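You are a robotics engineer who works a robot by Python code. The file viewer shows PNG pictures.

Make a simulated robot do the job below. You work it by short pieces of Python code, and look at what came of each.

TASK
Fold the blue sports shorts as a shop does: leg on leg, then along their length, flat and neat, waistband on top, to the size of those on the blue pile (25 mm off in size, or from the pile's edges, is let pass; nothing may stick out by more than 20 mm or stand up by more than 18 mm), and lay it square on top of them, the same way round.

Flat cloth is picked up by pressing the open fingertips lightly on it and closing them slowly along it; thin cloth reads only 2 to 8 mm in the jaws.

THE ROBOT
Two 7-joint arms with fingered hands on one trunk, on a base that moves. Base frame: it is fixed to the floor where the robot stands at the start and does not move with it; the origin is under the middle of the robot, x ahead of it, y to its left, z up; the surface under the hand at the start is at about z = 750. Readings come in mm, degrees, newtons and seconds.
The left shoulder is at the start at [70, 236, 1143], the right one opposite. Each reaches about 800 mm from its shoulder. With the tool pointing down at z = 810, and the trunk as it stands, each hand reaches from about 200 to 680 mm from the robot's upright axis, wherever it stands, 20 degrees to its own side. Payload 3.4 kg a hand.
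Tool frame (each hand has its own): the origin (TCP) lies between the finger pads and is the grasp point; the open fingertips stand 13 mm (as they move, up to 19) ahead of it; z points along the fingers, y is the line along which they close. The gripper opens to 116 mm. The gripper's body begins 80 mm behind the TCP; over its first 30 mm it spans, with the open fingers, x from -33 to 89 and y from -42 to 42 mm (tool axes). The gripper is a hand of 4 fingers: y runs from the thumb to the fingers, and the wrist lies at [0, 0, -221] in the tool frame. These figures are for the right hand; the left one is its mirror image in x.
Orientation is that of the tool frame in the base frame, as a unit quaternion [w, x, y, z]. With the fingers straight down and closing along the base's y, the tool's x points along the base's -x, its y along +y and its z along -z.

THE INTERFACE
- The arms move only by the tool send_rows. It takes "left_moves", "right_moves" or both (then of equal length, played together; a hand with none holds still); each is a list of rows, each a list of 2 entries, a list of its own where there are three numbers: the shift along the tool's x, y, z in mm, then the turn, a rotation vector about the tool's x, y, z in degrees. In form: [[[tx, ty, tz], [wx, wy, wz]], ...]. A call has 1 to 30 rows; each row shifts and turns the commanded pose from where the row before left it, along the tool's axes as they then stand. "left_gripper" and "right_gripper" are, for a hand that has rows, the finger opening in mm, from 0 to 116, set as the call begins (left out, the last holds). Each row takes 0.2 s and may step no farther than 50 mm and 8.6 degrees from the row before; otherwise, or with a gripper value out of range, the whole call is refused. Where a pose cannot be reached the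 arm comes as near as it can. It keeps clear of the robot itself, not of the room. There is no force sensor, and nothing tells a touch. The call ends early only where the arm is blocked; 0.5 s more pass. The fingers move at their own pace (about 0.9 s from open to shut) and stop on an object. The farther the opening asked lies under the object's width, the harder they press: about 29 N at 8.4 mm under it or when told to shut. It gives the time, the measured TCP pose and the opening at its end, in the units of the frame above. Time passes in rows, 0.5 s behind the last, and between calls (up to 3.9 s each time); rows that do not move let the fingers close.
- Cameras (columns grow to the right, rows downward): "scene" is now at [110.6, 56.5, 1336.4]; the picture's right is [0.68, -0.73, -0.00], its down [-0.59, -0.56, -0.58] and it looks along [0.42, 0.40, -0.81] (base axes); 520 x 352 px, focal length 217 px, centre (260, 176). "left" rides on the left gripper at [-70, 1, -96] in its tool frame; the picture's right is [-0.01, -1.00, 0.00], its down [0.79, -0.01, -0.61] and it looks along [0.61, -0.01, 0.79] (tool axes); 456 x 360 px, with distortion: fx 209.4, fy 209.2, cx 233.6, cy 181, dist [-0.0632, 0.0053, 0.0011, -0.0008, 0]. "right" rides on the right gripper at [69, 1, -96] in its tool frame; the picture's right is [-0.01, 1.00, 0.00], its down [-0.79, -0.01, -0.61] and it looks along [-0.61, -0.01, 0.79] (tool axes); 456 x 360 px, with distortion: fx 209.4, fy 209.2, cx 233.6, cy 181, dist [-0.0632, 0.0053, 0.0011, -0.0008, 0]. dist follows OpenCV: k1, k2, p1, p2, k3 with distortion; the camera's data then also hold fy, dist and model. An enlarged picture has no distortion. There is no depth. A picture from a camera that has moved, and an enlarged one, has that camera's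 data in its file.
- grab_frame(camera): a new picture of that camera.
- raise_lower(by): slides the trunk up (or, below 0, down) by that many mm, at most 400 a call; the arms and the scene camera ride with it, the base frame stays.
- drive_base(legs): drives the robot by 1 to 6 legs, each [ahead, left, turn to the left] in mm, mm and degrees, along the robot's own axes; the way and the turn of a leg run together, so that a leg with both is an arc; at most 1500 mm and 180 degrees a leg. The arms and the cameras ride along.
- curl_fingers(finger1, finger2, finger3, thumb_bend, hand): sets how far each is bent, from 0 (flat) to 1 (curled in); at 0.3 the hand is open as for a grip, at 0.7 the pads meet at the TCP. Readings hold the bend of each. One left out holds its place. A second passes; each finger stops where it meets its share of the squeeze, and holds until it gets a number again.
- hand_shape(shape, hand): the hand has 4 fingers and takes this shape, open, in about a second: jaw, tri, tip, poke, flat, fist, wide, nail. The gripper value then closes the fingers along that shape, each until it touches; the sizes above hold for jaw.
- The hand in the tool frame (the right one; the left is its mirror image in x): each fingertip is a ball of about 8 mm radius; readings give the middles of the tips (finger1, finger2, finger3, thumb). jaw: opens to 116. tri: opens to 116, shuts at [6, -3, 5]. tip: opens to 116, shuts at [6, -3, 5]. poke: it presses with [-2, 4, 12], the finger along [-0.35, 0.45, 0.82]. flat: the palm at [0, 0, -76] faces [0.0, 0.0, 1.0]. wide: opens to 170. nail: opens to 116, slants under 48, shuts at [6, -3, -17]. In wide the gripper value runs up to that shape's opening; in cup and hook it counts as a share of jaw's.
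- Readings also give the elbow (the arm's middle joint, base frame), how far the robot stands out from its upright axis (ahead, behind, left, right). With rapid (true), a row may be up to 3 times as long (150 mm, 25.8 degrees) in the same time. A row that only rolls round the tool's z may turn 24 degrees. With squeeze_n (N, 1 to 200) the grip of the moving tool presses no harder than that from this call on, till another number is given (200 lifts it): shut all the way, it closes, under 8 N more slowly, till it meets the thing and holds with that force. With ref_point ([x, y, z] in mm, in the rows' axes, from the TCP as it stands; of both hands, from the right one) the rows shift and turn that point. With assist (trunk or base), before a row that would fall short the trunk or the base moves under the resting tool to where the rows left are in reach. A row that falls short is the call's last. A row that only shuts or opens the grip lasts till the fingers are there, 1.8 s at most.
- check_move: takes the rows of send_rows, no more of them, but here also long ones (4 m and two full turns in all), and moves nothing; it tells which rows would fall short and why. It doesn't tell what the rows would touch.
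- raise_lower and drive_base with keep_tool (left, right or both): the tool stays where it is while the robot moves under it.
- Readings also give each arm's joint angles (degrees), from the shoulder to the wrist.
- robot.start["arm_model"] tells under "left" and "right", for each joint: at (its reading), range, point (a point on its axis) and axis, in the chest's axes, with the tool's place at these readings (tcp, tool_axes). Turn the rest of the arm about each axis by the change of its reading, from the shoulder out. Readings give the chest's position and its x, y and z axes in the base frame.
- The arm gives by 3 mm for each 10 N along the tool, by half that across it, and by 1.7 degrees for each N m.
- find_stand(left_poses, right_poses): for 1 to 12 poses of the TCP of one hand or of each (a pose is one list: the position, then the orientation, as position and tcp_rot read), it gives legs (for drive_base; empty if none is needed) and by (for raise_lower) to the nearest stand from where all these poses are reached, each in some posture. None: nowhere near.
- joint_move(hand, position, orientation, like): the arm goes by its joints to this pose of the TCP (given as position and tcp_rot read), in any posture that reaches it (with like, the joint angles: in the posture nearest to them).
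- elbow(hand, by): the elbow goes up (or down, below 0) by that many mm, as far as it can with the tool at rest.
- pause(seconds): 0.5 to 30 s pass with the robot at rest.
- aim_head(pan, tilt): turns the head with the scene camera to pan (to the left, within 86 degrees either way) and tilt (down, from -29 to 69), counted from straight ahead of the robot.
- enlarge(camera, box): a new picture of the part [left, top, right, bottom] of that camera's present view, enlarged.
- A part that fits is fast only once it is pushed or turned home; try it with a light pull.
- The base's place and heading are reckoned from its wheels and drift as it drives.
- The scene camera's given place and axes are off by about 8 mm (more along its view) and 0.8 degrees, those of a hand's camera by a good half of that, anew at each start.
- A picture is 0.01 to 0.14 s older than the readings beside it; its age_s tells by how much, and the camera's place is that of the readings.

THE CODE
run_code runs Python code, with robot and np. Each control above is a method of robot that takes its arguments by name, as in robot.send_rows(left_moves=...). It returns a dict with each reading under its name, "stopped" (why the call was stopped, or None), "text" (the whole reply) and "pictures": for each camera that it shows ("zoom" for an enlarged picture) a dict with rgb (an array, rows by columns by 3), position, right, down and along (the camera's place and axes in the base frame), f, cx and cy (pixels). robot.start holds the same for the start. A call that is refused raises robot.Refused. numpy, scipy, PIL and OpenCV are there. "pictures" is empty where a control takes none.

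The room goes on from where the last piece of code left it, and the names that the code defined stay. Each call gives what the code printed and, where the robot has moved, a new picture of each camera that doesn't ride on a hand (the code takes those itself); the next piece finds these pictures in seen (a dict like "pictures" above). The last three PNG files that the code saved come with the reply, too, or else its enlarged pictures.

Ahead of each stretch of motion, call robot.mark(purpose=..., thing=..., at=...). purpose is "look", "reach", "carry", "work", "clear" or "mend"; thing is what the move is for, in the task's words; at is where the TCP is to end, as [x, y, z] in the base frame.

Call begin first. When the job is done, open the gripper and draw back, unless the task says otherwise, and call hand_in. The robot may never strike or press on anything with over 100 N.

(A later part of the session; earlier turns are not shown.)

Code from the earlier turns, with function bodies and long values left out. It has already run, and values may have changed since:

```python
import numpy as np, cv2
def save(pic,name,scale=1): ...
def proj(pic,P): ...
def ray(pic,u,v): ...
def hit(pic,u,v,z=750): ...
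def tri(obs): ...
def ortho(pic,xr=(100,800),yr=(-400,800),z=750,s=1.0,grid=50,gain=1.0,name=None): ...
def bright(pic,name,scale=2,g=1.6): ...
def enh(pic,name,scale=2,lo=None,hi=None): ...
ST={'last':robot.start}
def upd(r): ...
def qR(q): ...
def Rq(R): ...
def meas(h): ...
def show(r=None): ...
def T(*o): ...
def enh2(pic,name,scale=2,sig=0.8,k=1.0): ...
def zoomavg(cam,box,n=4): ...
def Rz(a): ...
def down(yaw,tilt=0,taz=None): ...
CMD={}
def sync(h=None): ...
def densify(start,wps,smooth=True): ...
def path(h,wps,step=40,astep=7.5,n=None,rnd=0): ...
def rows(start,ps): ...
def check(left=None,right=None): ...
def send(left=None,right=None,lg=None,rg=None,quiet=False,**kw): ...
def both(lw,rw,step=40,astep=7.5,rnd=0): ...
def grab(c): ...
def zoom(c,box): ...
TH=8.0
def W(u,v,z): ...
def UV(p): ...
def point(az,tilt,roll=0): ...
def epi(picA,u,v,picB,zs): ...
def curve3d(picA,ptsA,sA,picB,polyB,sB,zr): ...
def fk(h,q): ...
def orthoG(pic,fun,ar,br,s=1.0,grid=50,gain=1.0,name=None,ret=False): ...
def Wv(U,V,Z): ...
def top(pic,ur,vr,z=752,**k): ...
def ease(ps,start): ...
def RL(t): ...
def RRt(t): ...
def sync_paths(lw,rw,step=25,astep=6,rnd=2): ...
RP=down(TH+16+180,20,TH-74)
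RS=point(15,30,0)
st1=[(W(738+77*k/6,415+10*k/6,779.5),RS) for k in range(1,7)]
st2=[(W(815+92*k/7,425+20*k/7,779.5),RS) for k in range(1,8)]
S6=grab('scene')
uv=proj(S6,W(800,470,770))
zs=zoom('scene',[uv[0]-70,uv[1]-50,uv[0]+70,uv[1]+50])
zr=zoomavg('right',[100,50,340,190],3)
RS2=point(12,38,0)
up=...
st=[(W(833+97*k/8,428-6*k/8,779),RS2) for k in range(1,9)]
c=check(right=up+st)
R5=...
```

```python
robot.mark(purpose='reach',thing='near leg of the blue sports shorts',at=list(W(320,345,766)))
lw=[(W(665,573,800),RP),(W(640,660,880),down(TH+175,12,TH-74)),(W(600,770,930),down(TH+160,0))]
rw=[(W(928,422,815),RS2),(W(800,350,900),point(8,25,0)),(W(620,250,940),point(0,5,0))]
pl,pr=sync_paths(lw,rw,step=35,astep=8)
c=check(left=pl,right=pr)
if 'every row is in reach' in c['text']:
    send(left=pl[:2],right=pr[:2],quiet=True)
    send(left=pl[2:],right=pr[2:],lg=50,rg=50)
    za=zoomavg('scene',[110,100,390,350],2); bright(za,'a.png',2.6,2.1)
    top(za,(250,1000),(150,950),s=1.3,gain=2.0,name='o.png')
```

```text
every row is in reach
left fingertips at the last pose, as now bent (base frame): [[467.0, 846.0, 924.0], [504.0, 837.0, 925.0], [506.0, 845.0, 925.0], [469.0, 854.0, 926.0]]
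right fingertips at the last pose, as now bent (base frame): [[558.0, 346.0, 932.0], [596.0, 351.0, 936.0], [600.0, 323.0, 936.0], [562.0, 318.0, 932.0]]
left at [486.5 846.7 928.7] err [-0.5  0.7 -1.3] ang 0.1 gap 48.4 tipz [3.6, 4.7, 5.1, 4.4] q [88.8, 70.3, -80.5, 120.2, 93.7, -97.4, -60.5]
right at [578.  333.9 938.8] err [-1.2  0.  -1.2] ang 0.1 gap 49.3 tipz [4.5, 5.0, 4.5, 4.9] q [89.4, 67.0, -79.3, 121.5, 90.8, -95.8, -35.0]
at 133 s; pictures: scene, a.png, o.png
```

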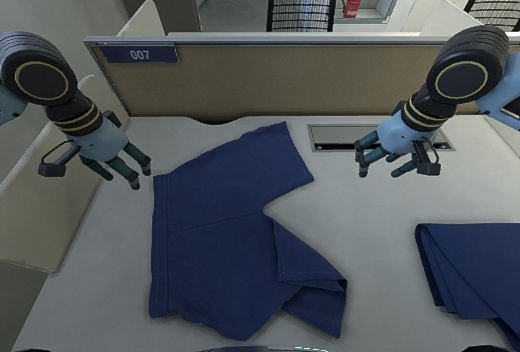

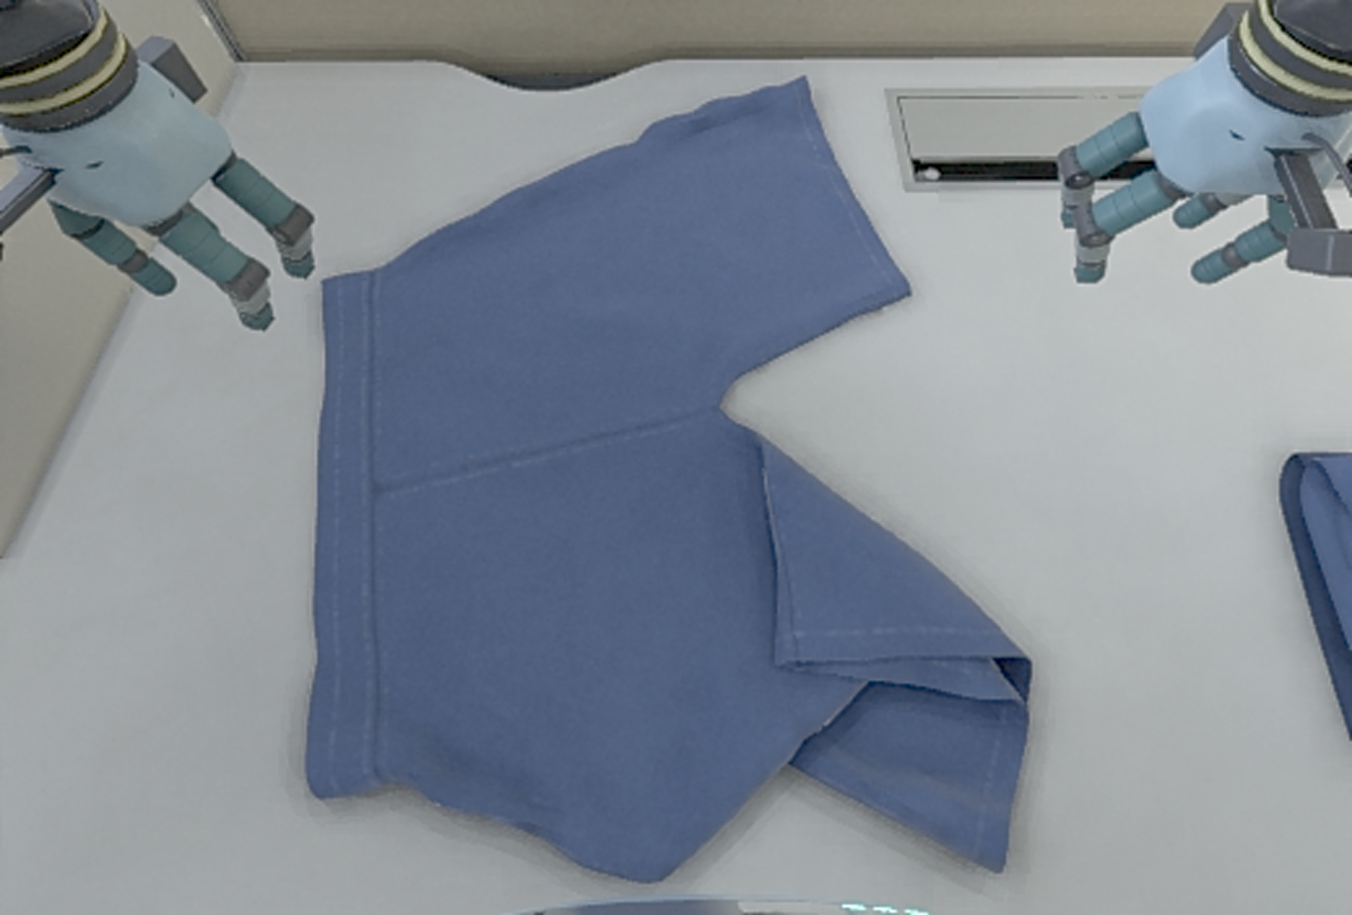

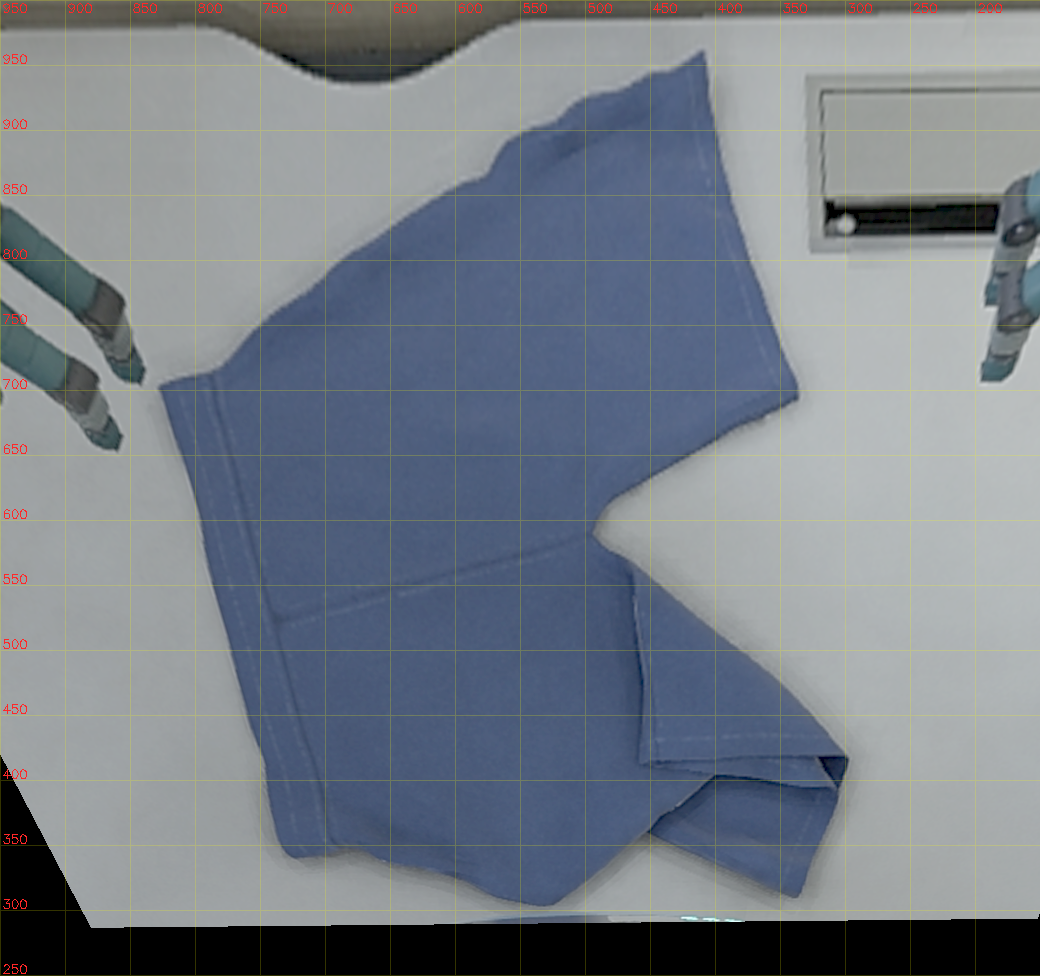

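```python
robot.mark(purpose='reach',thing='near side seam of the blue sports shorts',at=list(W(340,355,766)))
r=upd(robot.drive_base(legs=[[-185,0,0]])); sync(); print(r['stopped'],UV(list(r['robot x, y, heading'][:2])+[0]),r['robot x, y, heading'])
RLg=point(14,0,90); RRg=point(-22,0,90)
lw=[(W(365,708,835),RLg)]; rw=[(W(341,356,835),RRg)]
pl,pr=sync_paths(lw,rw,step=30,astep=8.3)
c=check(left=pl,right=pr)
if 'every row is in reach' in c['text']:
    send(left=pl,right=pr)
    L6=grab('left'); R6=grab('right')
    bright(L6,'l.png'); 
    orthoG(L6,lambda A,B:Wv(A,B,755),(280,480),(600,800),s=3.5,gain=1.6,grid=20,name='o1.png')
    orthoG(R6,lambda A,B:Wv(A,B,755),(250,450),(260,460),s=3.5,gain=1.6,grid=20,name='o2.png')
```

```text
None [ 15.3 492.1   0. ] [-53.3, 489.4, 8.6]
every row is in reach
left fingertips at the last pose, as now bent (base frame): [[300.0, 747.0, 831.0], [286.0, 782.0, 830.0], [226.0, 757.0, 830.0], [240.0, 722.0, 830.0]]
right fingertips at the last pose, as now bent (base frame): [[325.0, 411.0, 830.0], [315.0, 374.0, 830.0], [251.0, 390.0, 830.0], [261.0, 427.0, 830.0]]
left at [262.4 751.8 835.6] err [-0.5 -0.1  0.6] ang 0.2 gap 48.7 tipz [3.6, 4.7, 5.1, 4.4] q [76.6, 66.3, -86.4, 132.5, 79.9, -87.3, 79.7]
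right at [287.5 399.9 835.2] err [-0.6 -0.1  0.2] ang 0.2 gap 49.3 tipz [4.5, 5.0, 4.5, 4.9] q [76.5, 53.1, -87.7, 135.1, 78.1, -89.8, 104.6]
at 139 s; pictures: scene, l.png, o1.png, o2.png
```

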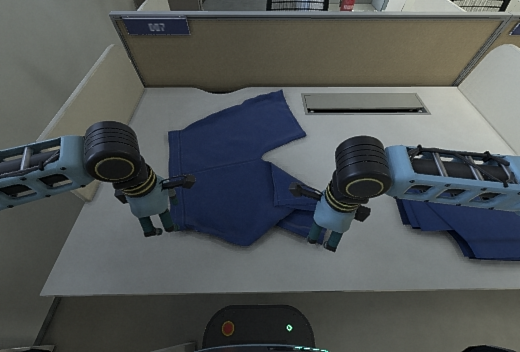

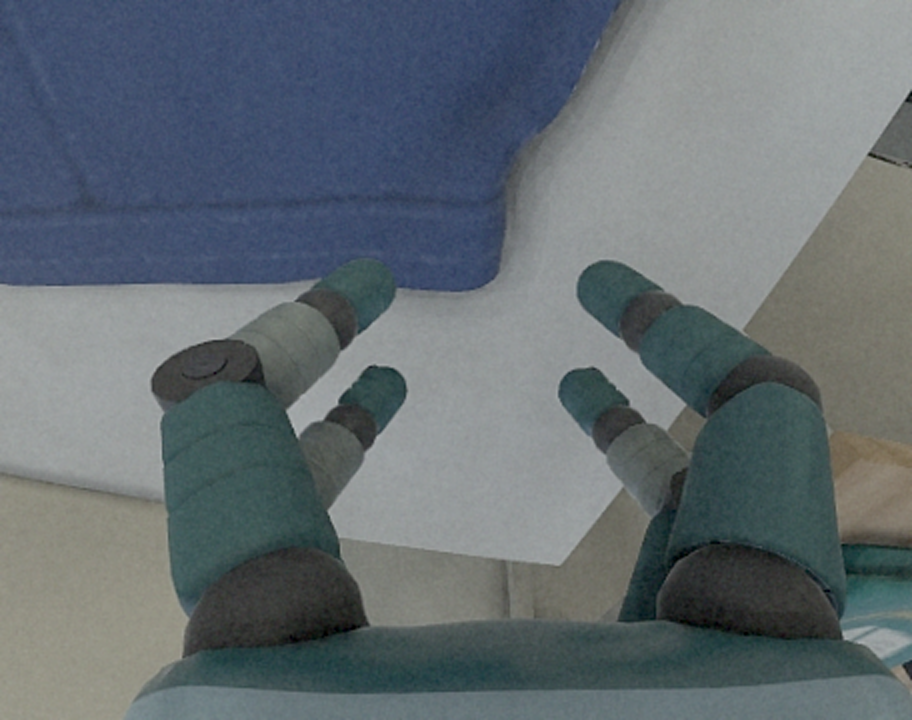

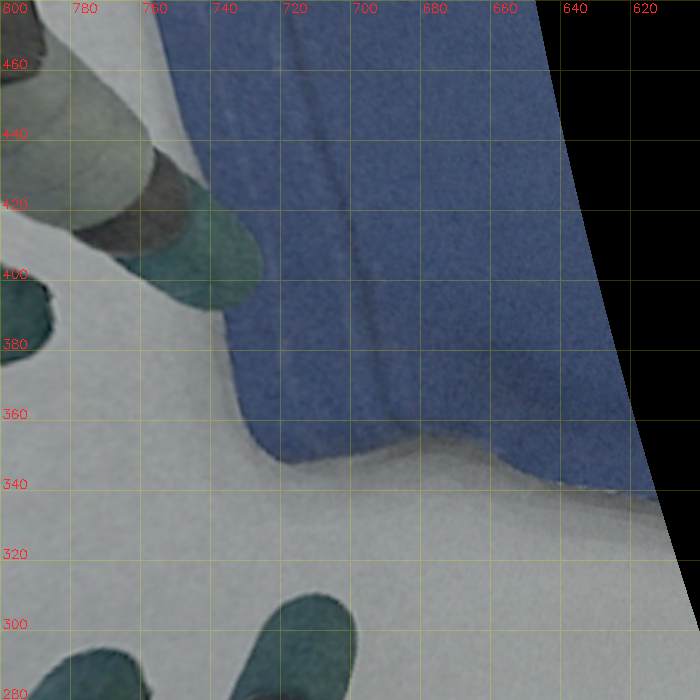

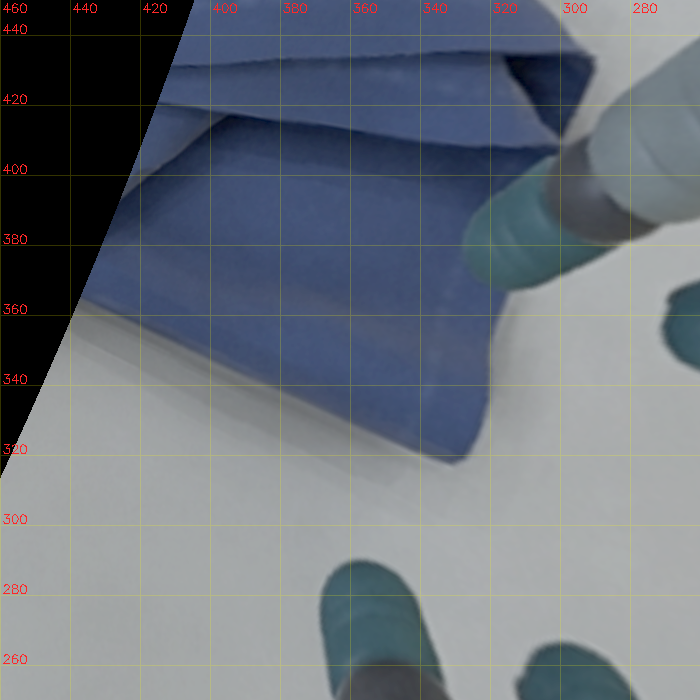

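```python
RRg=point(-17,0,90)
GL=W(373.5,701,762.5); GR=W(355.5,356,762.5); Z=np.array([0,0,1.])
pl,pr=sync_paths([(GL+30*Z,RLg),(GL+8*Z,RLg)],[(GR+30*Z,RRg),(GR+8*Z,RRg)],step=24,rnd=0)
send(left=pl+[(GL,RLg)],right=pr+[(GR,RRg)])
L6=grab('left'); R6=grab('right')
def pair(a,b,name,scale=1.6,g=1.6):
    im=np.concatenate([a['rgb'],b['rgb']],1); bright({'rgb':im},name,scale,g)
pair(L6,R6,'p0.png')
```

```text
left at [271.8 745.9 764.6] err [-0.5 -0.3  2.1] ang 0.3 gap 48.7 tipz [3.6, 4.7, 4.9, 4.4] q [70.5, 61.4, -93.5, 125.6, 69.7, -78.9, 79.8]
right at [301.5 401.9 765.4] err [-1.  -0.1  2.9] ang 0.4 gap 49.6 tipz [4.5, 5.0, 4.5, 4.9] q [69.3, 50.6, -93.7, 127.3, 67.1, -82.7, 96.5]
at 140 s; pictures: scene, p0.png
```

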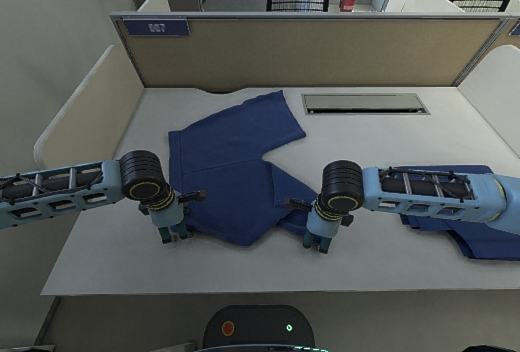

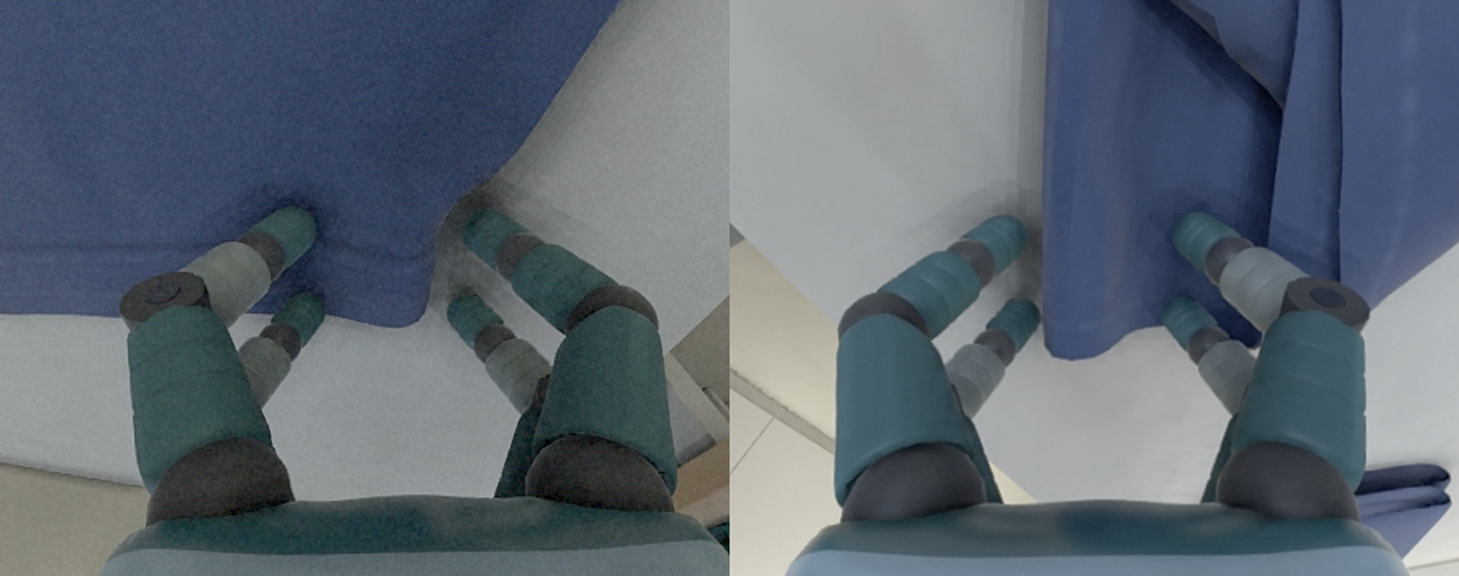

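```python
send(left=[CMD['left']]*2,right=[CMD['right']]*2,lg=25,rg=25,quiet=True)
send(left=[CMD['left']]*4,right=[CMD['right']]*4,lg=0,rg=0)
print(ST['last']['left_fingertips'],ST['last']['right_fingertips'])
pair(grab('left'),grab('right'),'p0.png')
```

```text
left at [272.  746.  763.4] err [-0.3 -0.2  0.9] ang 0.1 gap 10.8 tipz [2.0, 2.0, 2.3, 3.2] q [70.4, 61.5, -93.6, 125.5, 69.8, -78.8, 79.8]
right at [301.7 402.1 763.9] err [-0.8  0.1  1.4] ang 0.3 gap 10.5 tipz [1.7, 2.0, 2.7, 3.6] q [69.2, 50.6, -93.8, 127.2, 67.3, -82.6, 96.3]
[[-19.1, 9.0, 2.0], [18.4, 8.1, 2.0], [19.2, -9.0, 2.3], [-18.3, -9.2, 3.2]] [[19.7, 7.0, 1.7], [-19.5, 8.5, 2.0], [-18.7, -8.2, 2.7], [18.2, -9.2, 3.6]]
at 143 s; pictures: scene, p0.png
```

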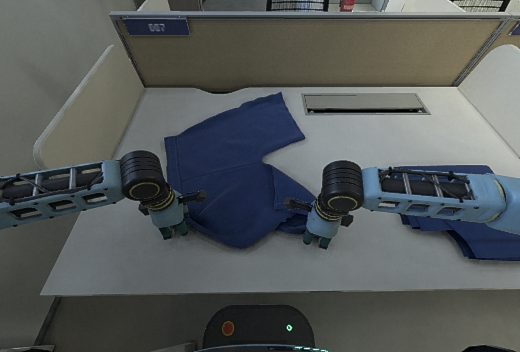

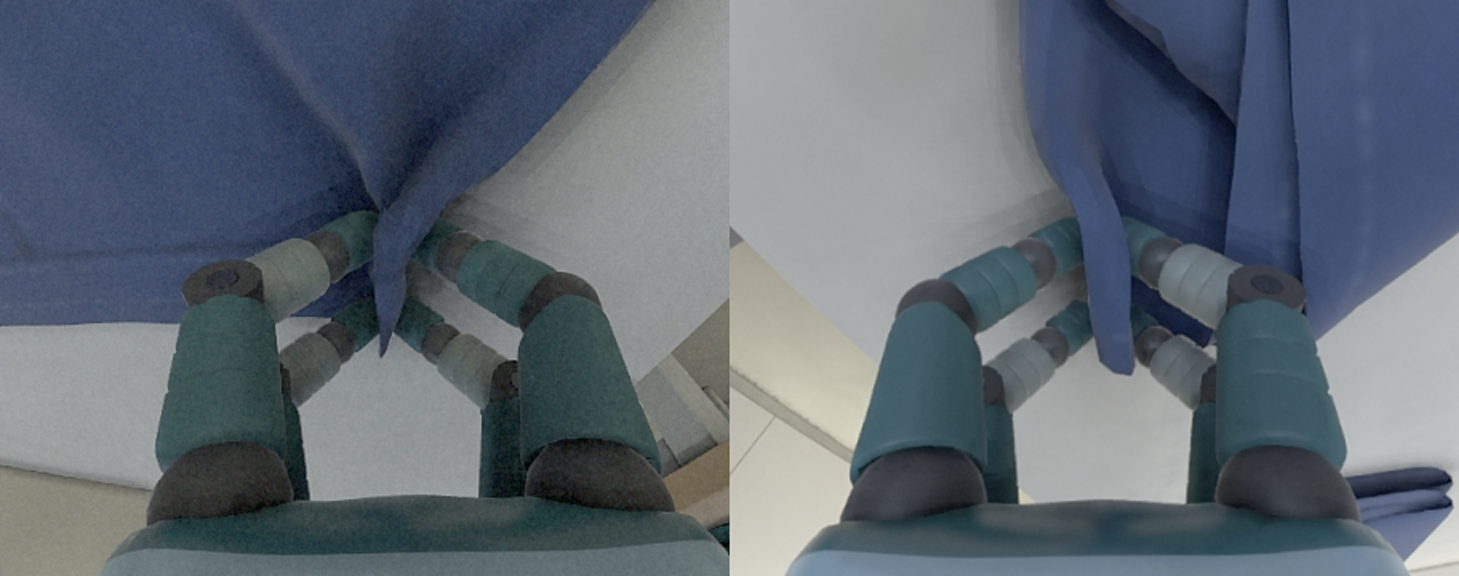

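```python
za=zoomavg('scene',[130,80,370,255],2)
top(za,(250,1000),(200,900),s=1.4,gain=2.0,name='o.png')
```

```text
at 143 s; pictures: o.png
```

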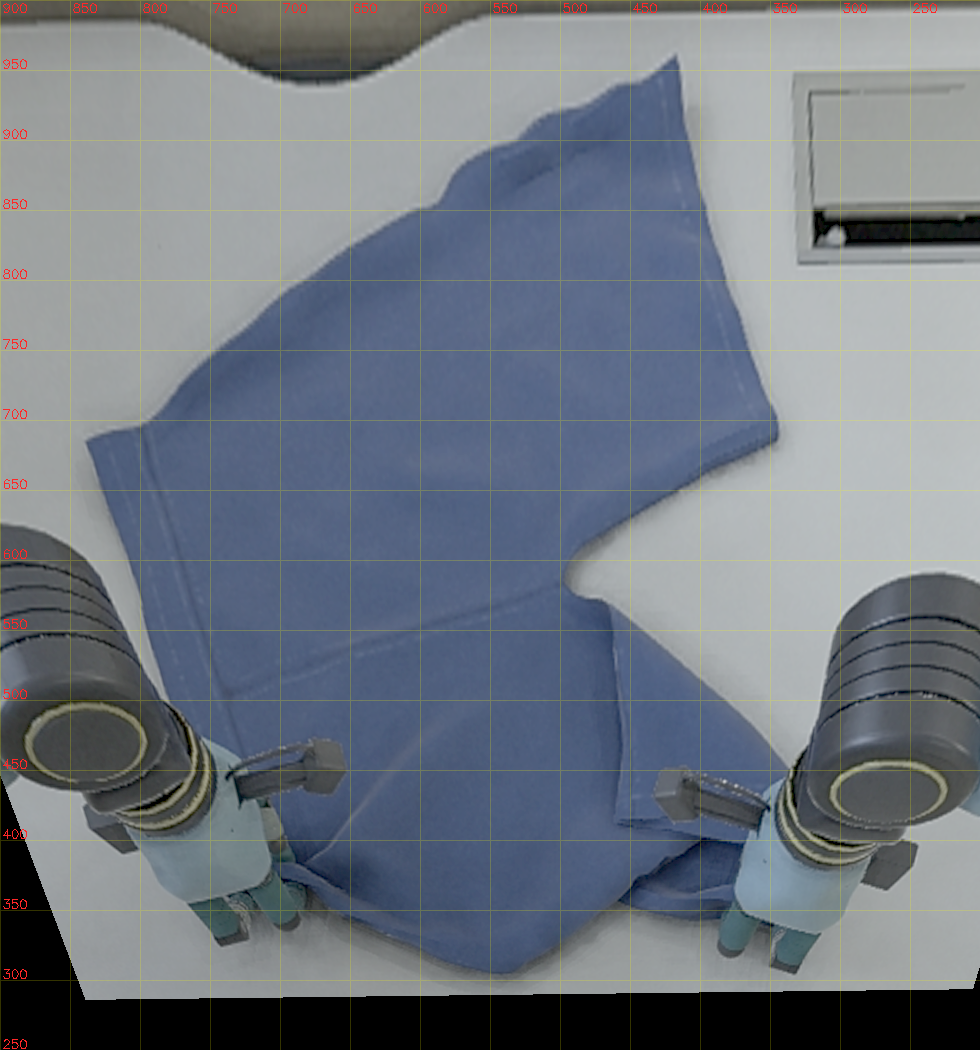

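```python
O=np.array([490,776.]); dd=np.array([0.321,-0.947]); nn=np.array([0.947,0.321])
def GP(al,n,z): p=O+al*dd+n*nn; return W(p[0],p[1],z)
def GC(p): q=UV(p); return np.round([(q[:2]-O)@dd,(q[:2]-O)@nn,q[2]],1)
def arc(al,r,phi,z0=761): a=np.radians(phi); return GP(al,-r*np.cos(a),z0+r*np.sin(a))
lw=[(GL+12*Z,RLg),(arc(33,138,14),point(16,3,90)),(arc(33,140,32),point(18,6,90)),(arc(33,141,60),point(18,5,90)),(arc(33,141,86),point(18,0,90))]
rw=[(GR+14*Z,RRg),(W(368,300,825),point(0,4,90)),(arc(438,272,32),point(14,10,90)),(arc(439,275,60),point(18,16,90)),(arc(439,275,86),point(18,18,90))]
pl,pr=sync_paths(lw,rw,step=20,astep=6,rnd=1)
print(len(pl),[round(float(np.linalg.norm(a[0]-b[0]))) for a,b in zip(pl,pr)])
c=check(left=pl,right=pr)
if 'every row is in reach' in c['text']:
    robot.mark(purpose='work',thing='blue sports shorts, leg on leg',at=list(GP(445,280,785)))
    send(left=pl,right=pr)
    S6=grab('scene'); bright(S6,'s.png',2.5,1.9)
    pair(grab('left'),grab('right'),'p0.png')
```

```text
22 [353, 365, 380, 394, 404, 410, 415, 420, 424, 425, 425, 425, 426, 426, 427, 427, 427, 427, 426, 427, 427, 428]
every row is in reach
left fingertips at the last pose, as now bent (base frame): [[399.0, 789.0, 900.0], [381.0, 823.0, 900.0], [367.0, 816.0, 900.0], [382.0, 782.0, 899.0]]
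right fingertips at the last pose, as now bent (base frame): [[556.0, 456.0, 1036.0], [573.0, 423.0, 1036.0], [560.0, 416.0, 1030.0], [543.0, 449.0, 1030.0]]
left at [382.8 802.8 902.6] err [-0.5  0.1  0.9] ang 0.4 gap 11.2 tipz [2.0, 2.6, 2.3, 3.2] q [85.6, 55.3, -81.4, 102.8, 88.2, -95.0, 64.4]
right at [ 557.1  435.5 1035.5] err [-0.4 -0.4  0.2] ang 0.1 gap 10.5 tipz [1.7, 2.0, 2.3, 1.7] q [98.5, 32.4, -77.1, 78.3, 84.8, -92.7, 28.4]
at 150 s; pictures: scene, s.png, p0.png
```

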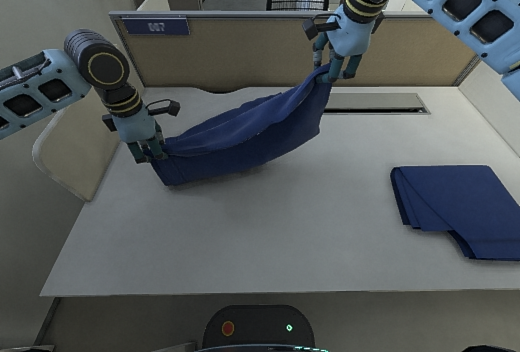

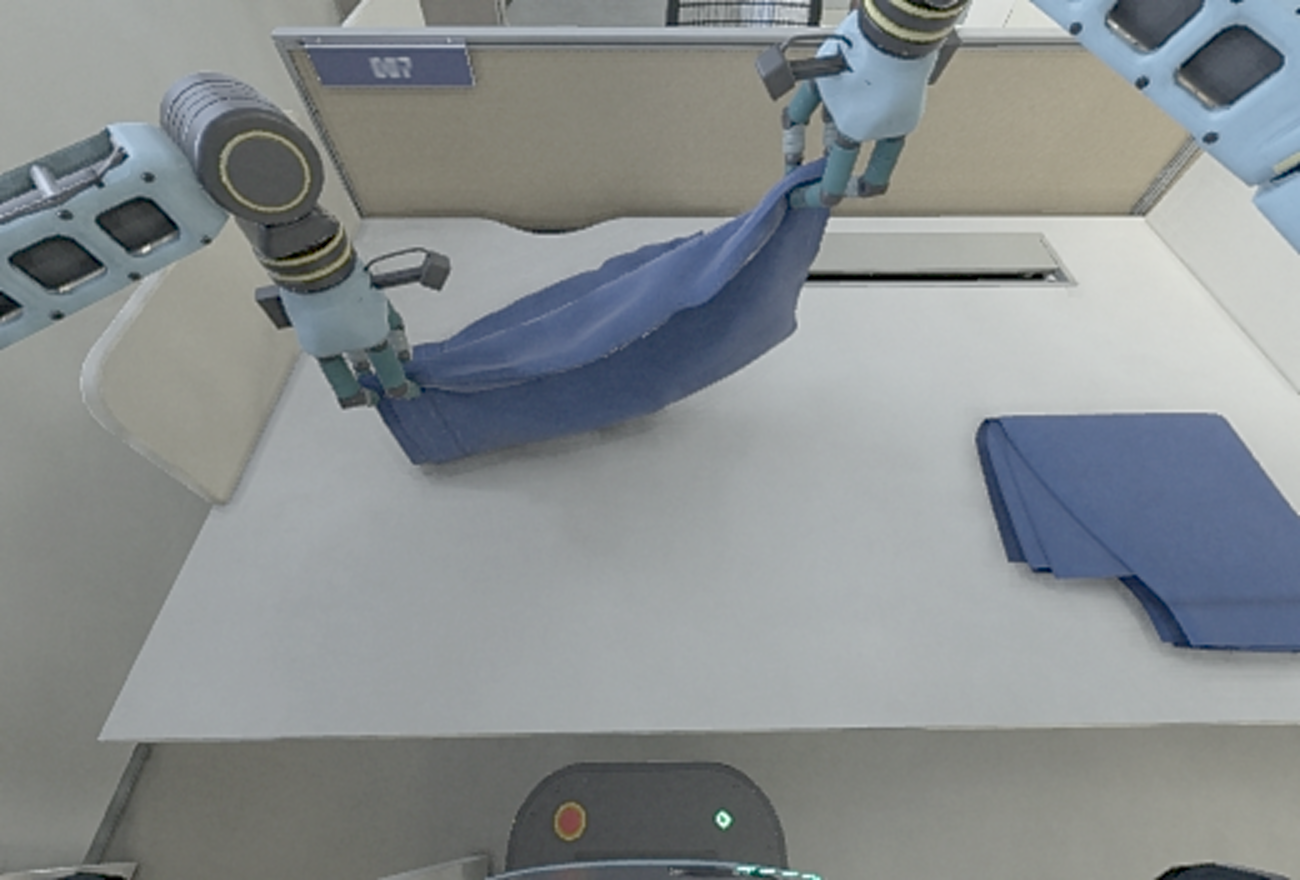

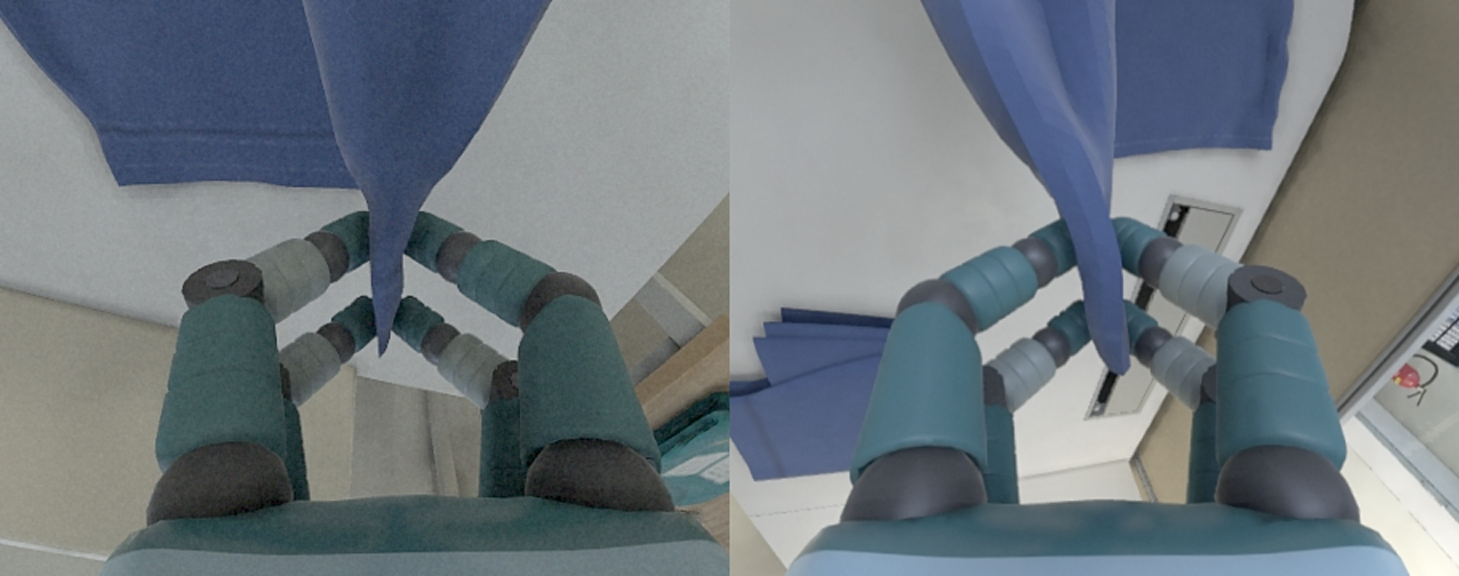

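```python
r=upd(robot.drive_base(legs=[[153.5,-21,14.5]],keep_tool='both')); show()
print([np.round(meas(h)[0]-CMD[h][0],1) for h in('left','right')], UV(list(r['robot x, y, heading'][:2])+[0])); sync()
S6=grab('scene'); bright(S6,'s.png',2.5,1.9)
L6=grab('left'); R6=grab('right'); pair(L6,R6,'p0.png')
```

```text
t 155.2 stopped None base [96.1, 513.7, 23.2] chest [97.5, 513.1, 1108.6]
left [379.7, 803.4, 902.1] [0.0, 0.528, 0.849, -0.001] gap 10.8 q [84.9, 52.5, -81.6, 125.7, 90.0, -95.3, 75.9] elb [160.0, 1015.0, 1096.0]
right [555.2, 436.8, 1036.0] [0.082, 0.52, 0.84, 0.135] gap 10.5 q [98.5, 74.6, -68.5, 132.4, 96.8, -99.7, 55.0] elb [442.0, 125.0, 1134.0]
[array([-3.6,  0.7,  0.4]), array([-2.3,  0.9,  0.7])] [166.7 495.3   0. ]
at 156 s; pictures: scene, s.png, p0.png
```

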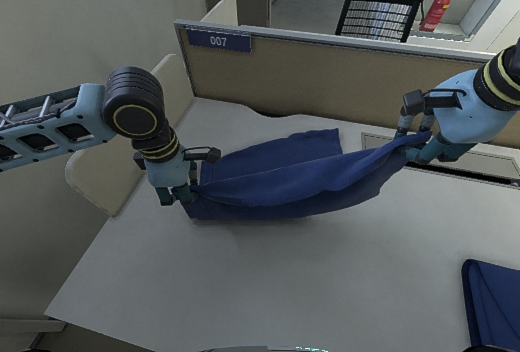

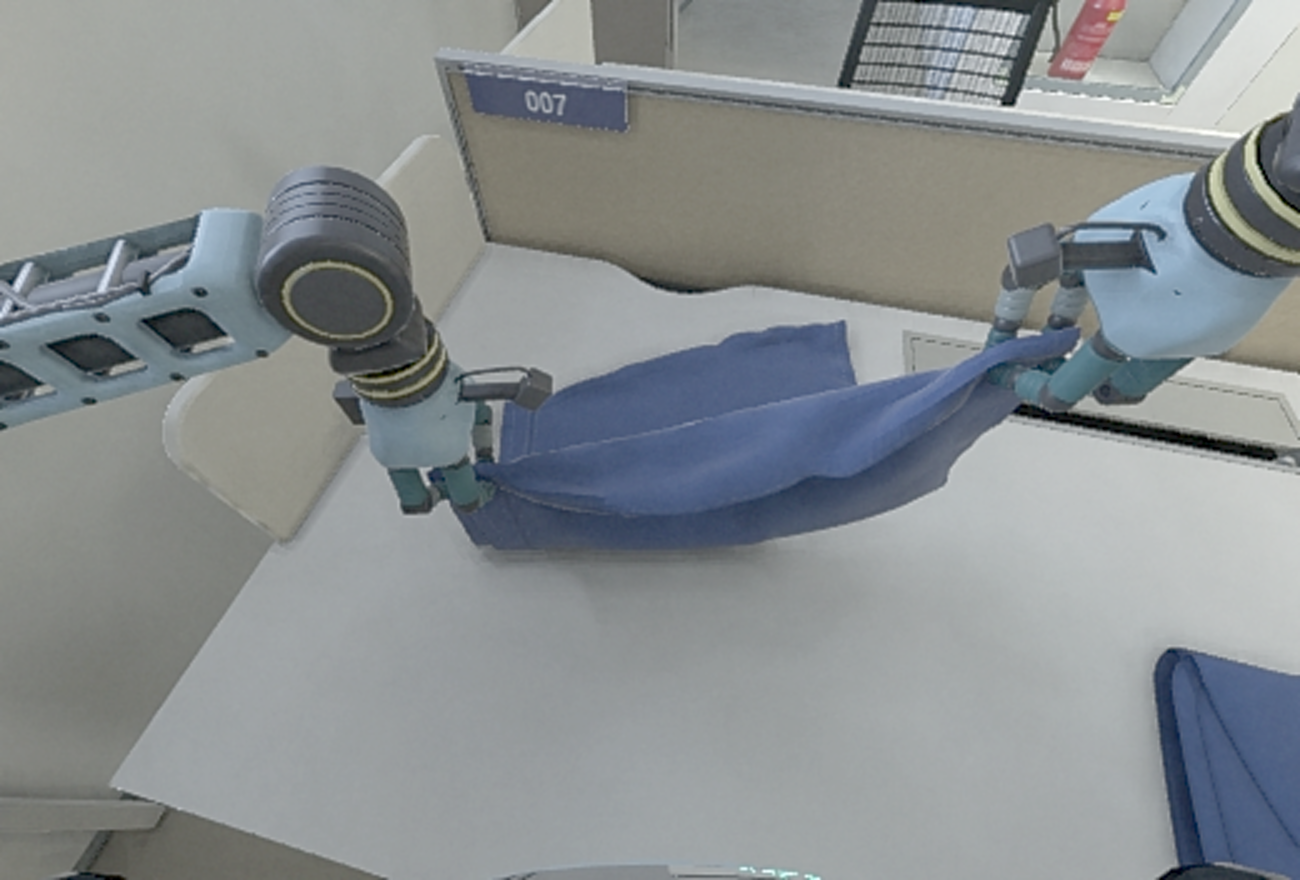

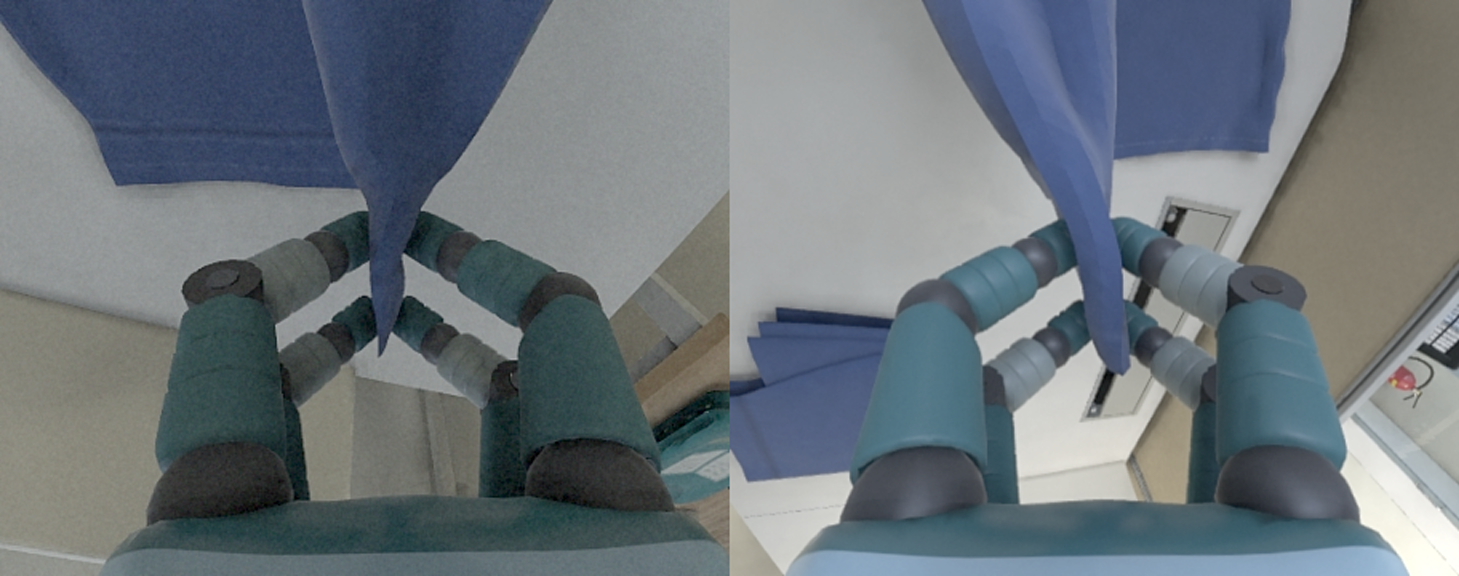

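```python
print('waist corner L',GC(hit(L6,117/1.6,185/1.6,755)),'S',GC(hit(S6,503/2.5,402/2.5,755)))
print('waist edge L',GC(hit(L6,355/1.6,188/1.6,755)), 'band low',GC(hit(L6,98/1.6,130/1.6,755)))
print('hem corner R',GC(hit(R6,(1267-729.6)/1.6,152/1.6,760)),'S',GC(hit(S6,846/2.5,322/2.5,760)))
print('hem edge R',GC(hit(R6,(1115-729.6)/1.6,158/1.6,755)),'S',GC(hit(S6,857/2.5,385/2.5,755)))
print('hands',GC(CMD['left'][0]),GC(CMD['right'][0]))
def gtop(pic,nr,ar,z=755,**k):
    # rows: n (far up); cols: along (waist left)
    return orthoG(pic,lambda A,B:Wv(O[0]-B*dd[0]+A*nn[0],O[1]-B*dd[1]+A*nn[1],z),nr,(-ar[1],-ar[0]),**k)
zs=zoomavg('scene',[160,110,400,240],2); gtop(zs,(-100,400),(-100,600),s=1.7,gain=2.0,name='o.png')
```

```text
waist corner L [ 16.6 181.3 755. ] S [  7.8 181.5 755. ]
waist edge L [ 1.10e+01 -2.00e-01  7.55e+02] band low [ 56.4 178.  755. ]
hem corner R [487.5 297.7 760. ] S [484.3 295.8 760. ]
hem edge R [478.5  83.7 755. ] S [470.3 182.9 755. ]
hands [ 30.8 -12.8 902.1] [ 437.1  -20.8 1036. ]
at 156 s; pictures: o.png
```

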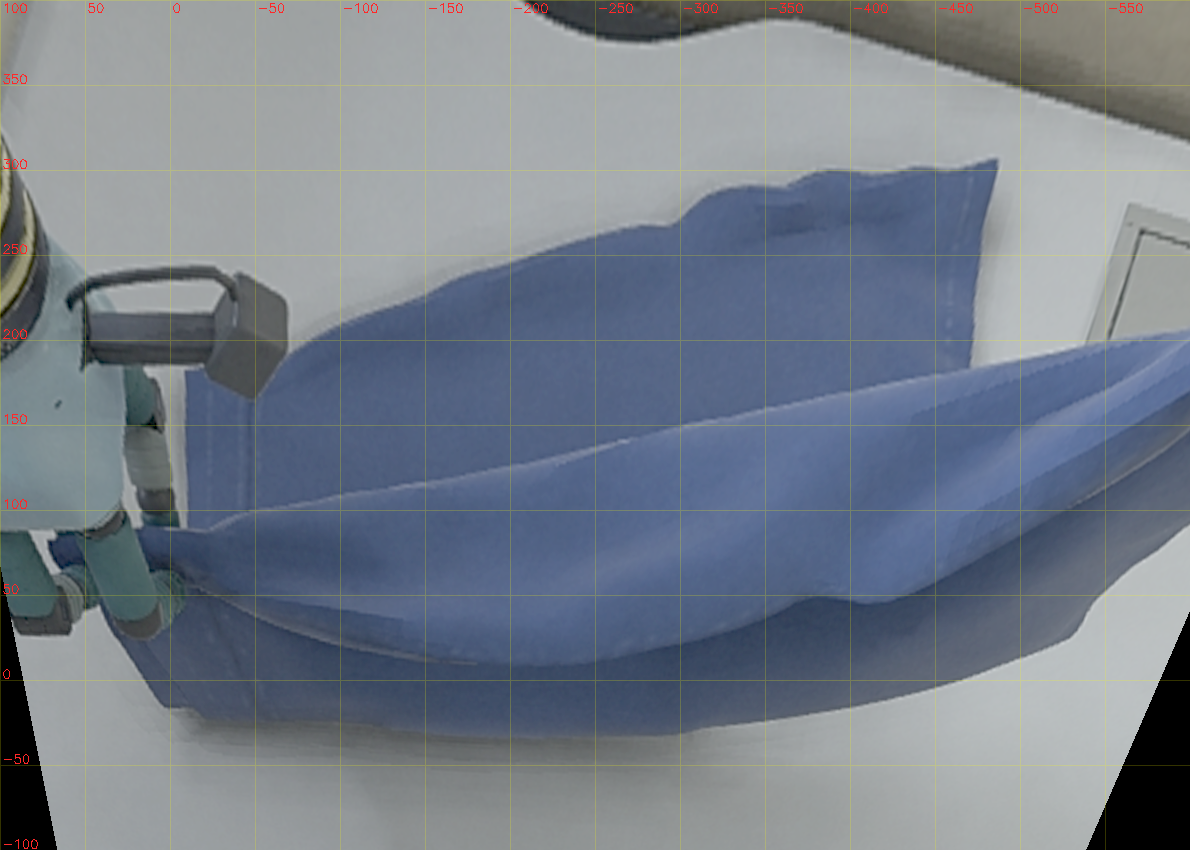

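```python
def arc2(al,r,phi,z0=768,n0=-15): a=np.radians(phi); return GP(al,n0-r*np.cos(a),z0+r*np.sin(a))
lw=[(arc2(34,132,115),point(19,-5,90)),(arc2(37,136,145),point(19,-11,90)),(GP(38,132,792),point(19,-15,90))]
rw=[(arc2(443,258,115),point(19,14,90)),(arc2(448,258,145),point(19,12,90)),(GP(450,247,797),point(19,14,90))]
pl,pr=sync_paths(lw,rw,step=22,astep=6,rnd=1)
print(len(pl),[round(float(np.linalg.norm(a[0]-b[0]))) for a,b in zip(pl,pr)])
c=check(left=pl,right=pr)
if 'every row is in reach' in c['text']:
    send(left=pl,right=pr)
    zs=zoomavg('scene',[140,95,400,255],2); bright(zs,'a.png',2.5,2.0); gtop(zs,(-100,400),(-100,600),s=1.7,gain=2.0,name='o.png')
    L6=grab('left'); R6=grab('right'); pair(L6,R6,'p0.png')
```

```text
18 [427, 427, 427, 427, 427, 427, 427, 427, 427, 427, 428, 428, 428, 427, 427, 427, 427, 428]
every row is in reach
left fingertips at the last pose, as now bent (base frame): [[528.0, 849.0, 788.0], [509.0, 882.0, 789.0], [497.0, 876.0, 792.0], [512.0, 842.0, 792.0]]
right fingertips at the last pose, as now bent (base frame): [[798.0, 567.0, 797.0], [817.0, 533.0, 797.0], [804.0, 527.0, 794.0], [785.0, 560.0, 793.0]]
left at [512.  862.  792.3] err [-0.2 -0.1  0.3] ang 0.2 gap 10.8 tipz [2.0, 2.6, 1.7, 2.5] q [76.3, 25.0, -85.6, 63.8, 89.2, -94.3, 42.2]
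right at [800.6 546.3 797.2] err [0.4 0.5 0.2] ang 0.3 gap 10.5 tipz [1.7, 2.0, 2.3, 1.7] q [77.2, 29.2, -83.8, 52.5, 76.3, -69.7, 20.8]
at 161 s; pictures: scene, a.png, o.png, p0.png
```

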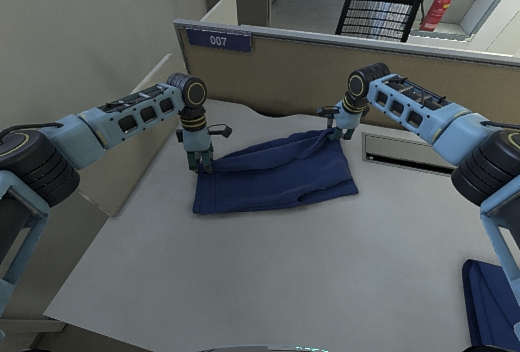

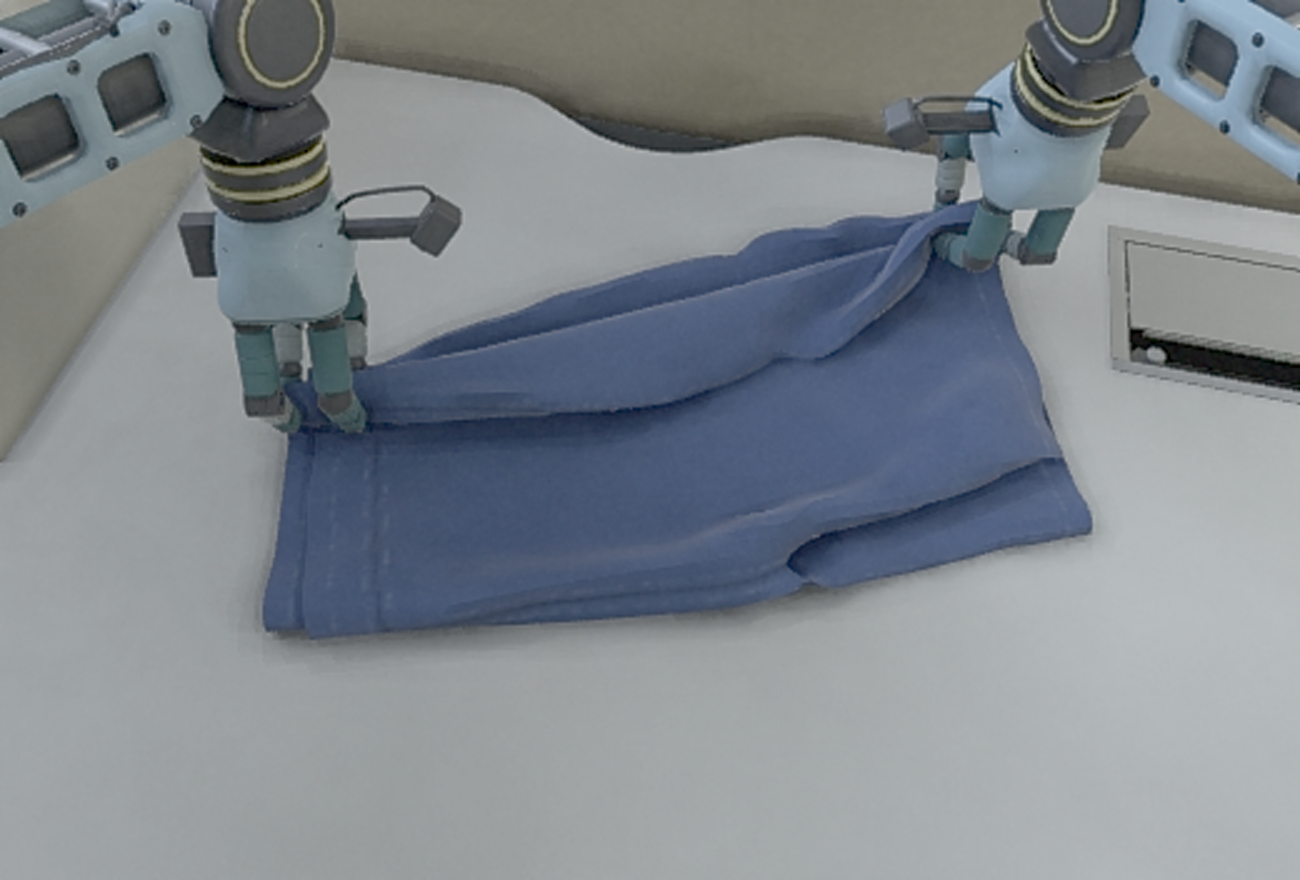

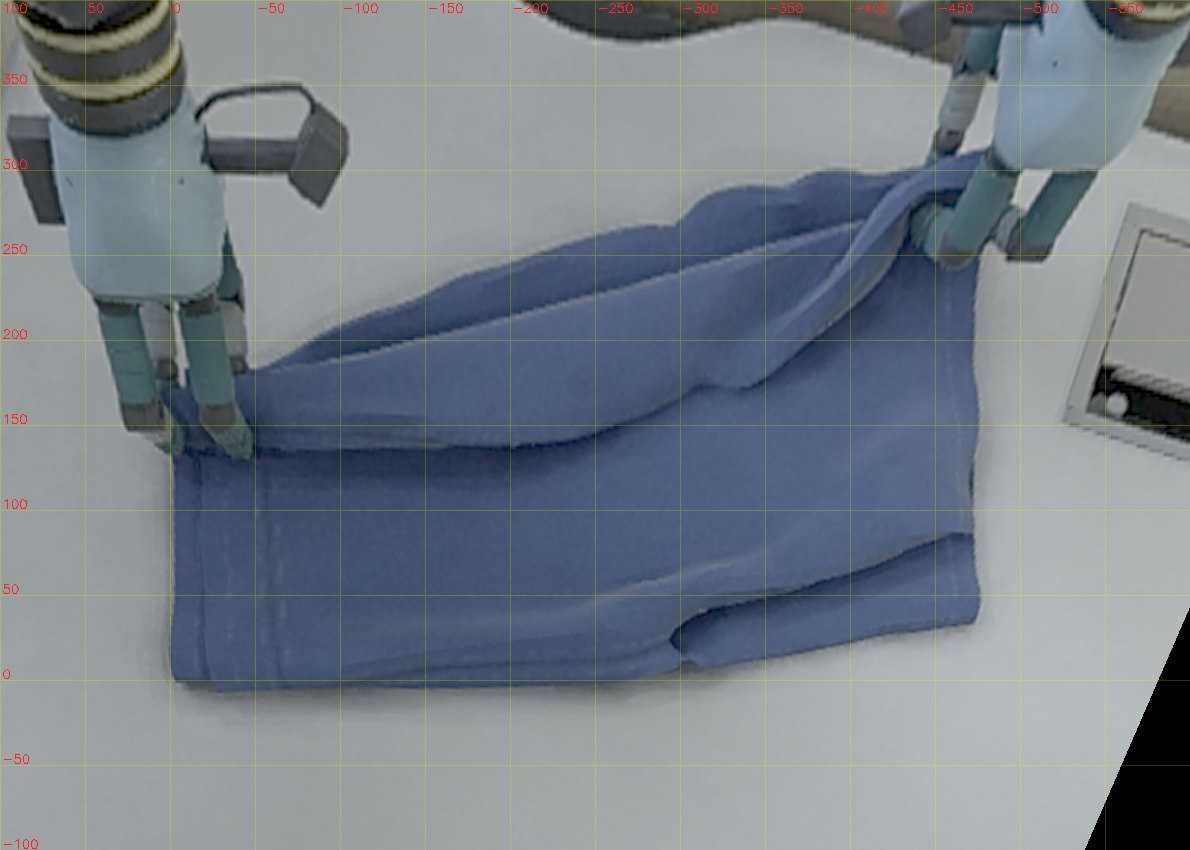

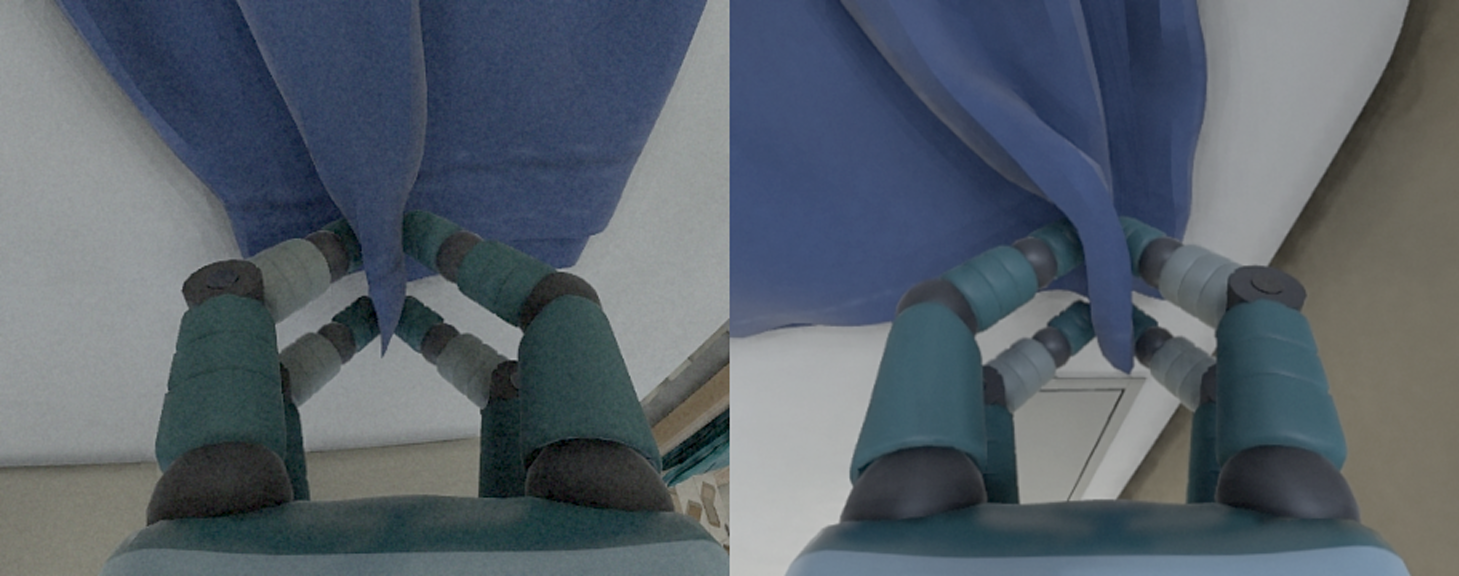

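```python
z1_=zoomavg('scene',[285,155,370,215],3); bright(z1_,'a.png',2.3,2.1)
z2_=zoomavg('scene',[180,160,290,225],3); bright(z2_,'b.png',2.3,2.1)
z3_=zoomavg('right',[0,60,240,240],2); bright(z3_,'c.png',2.2,1.6)
```

```text
at 161 s; pictures: a.png, b.png, c.png
```

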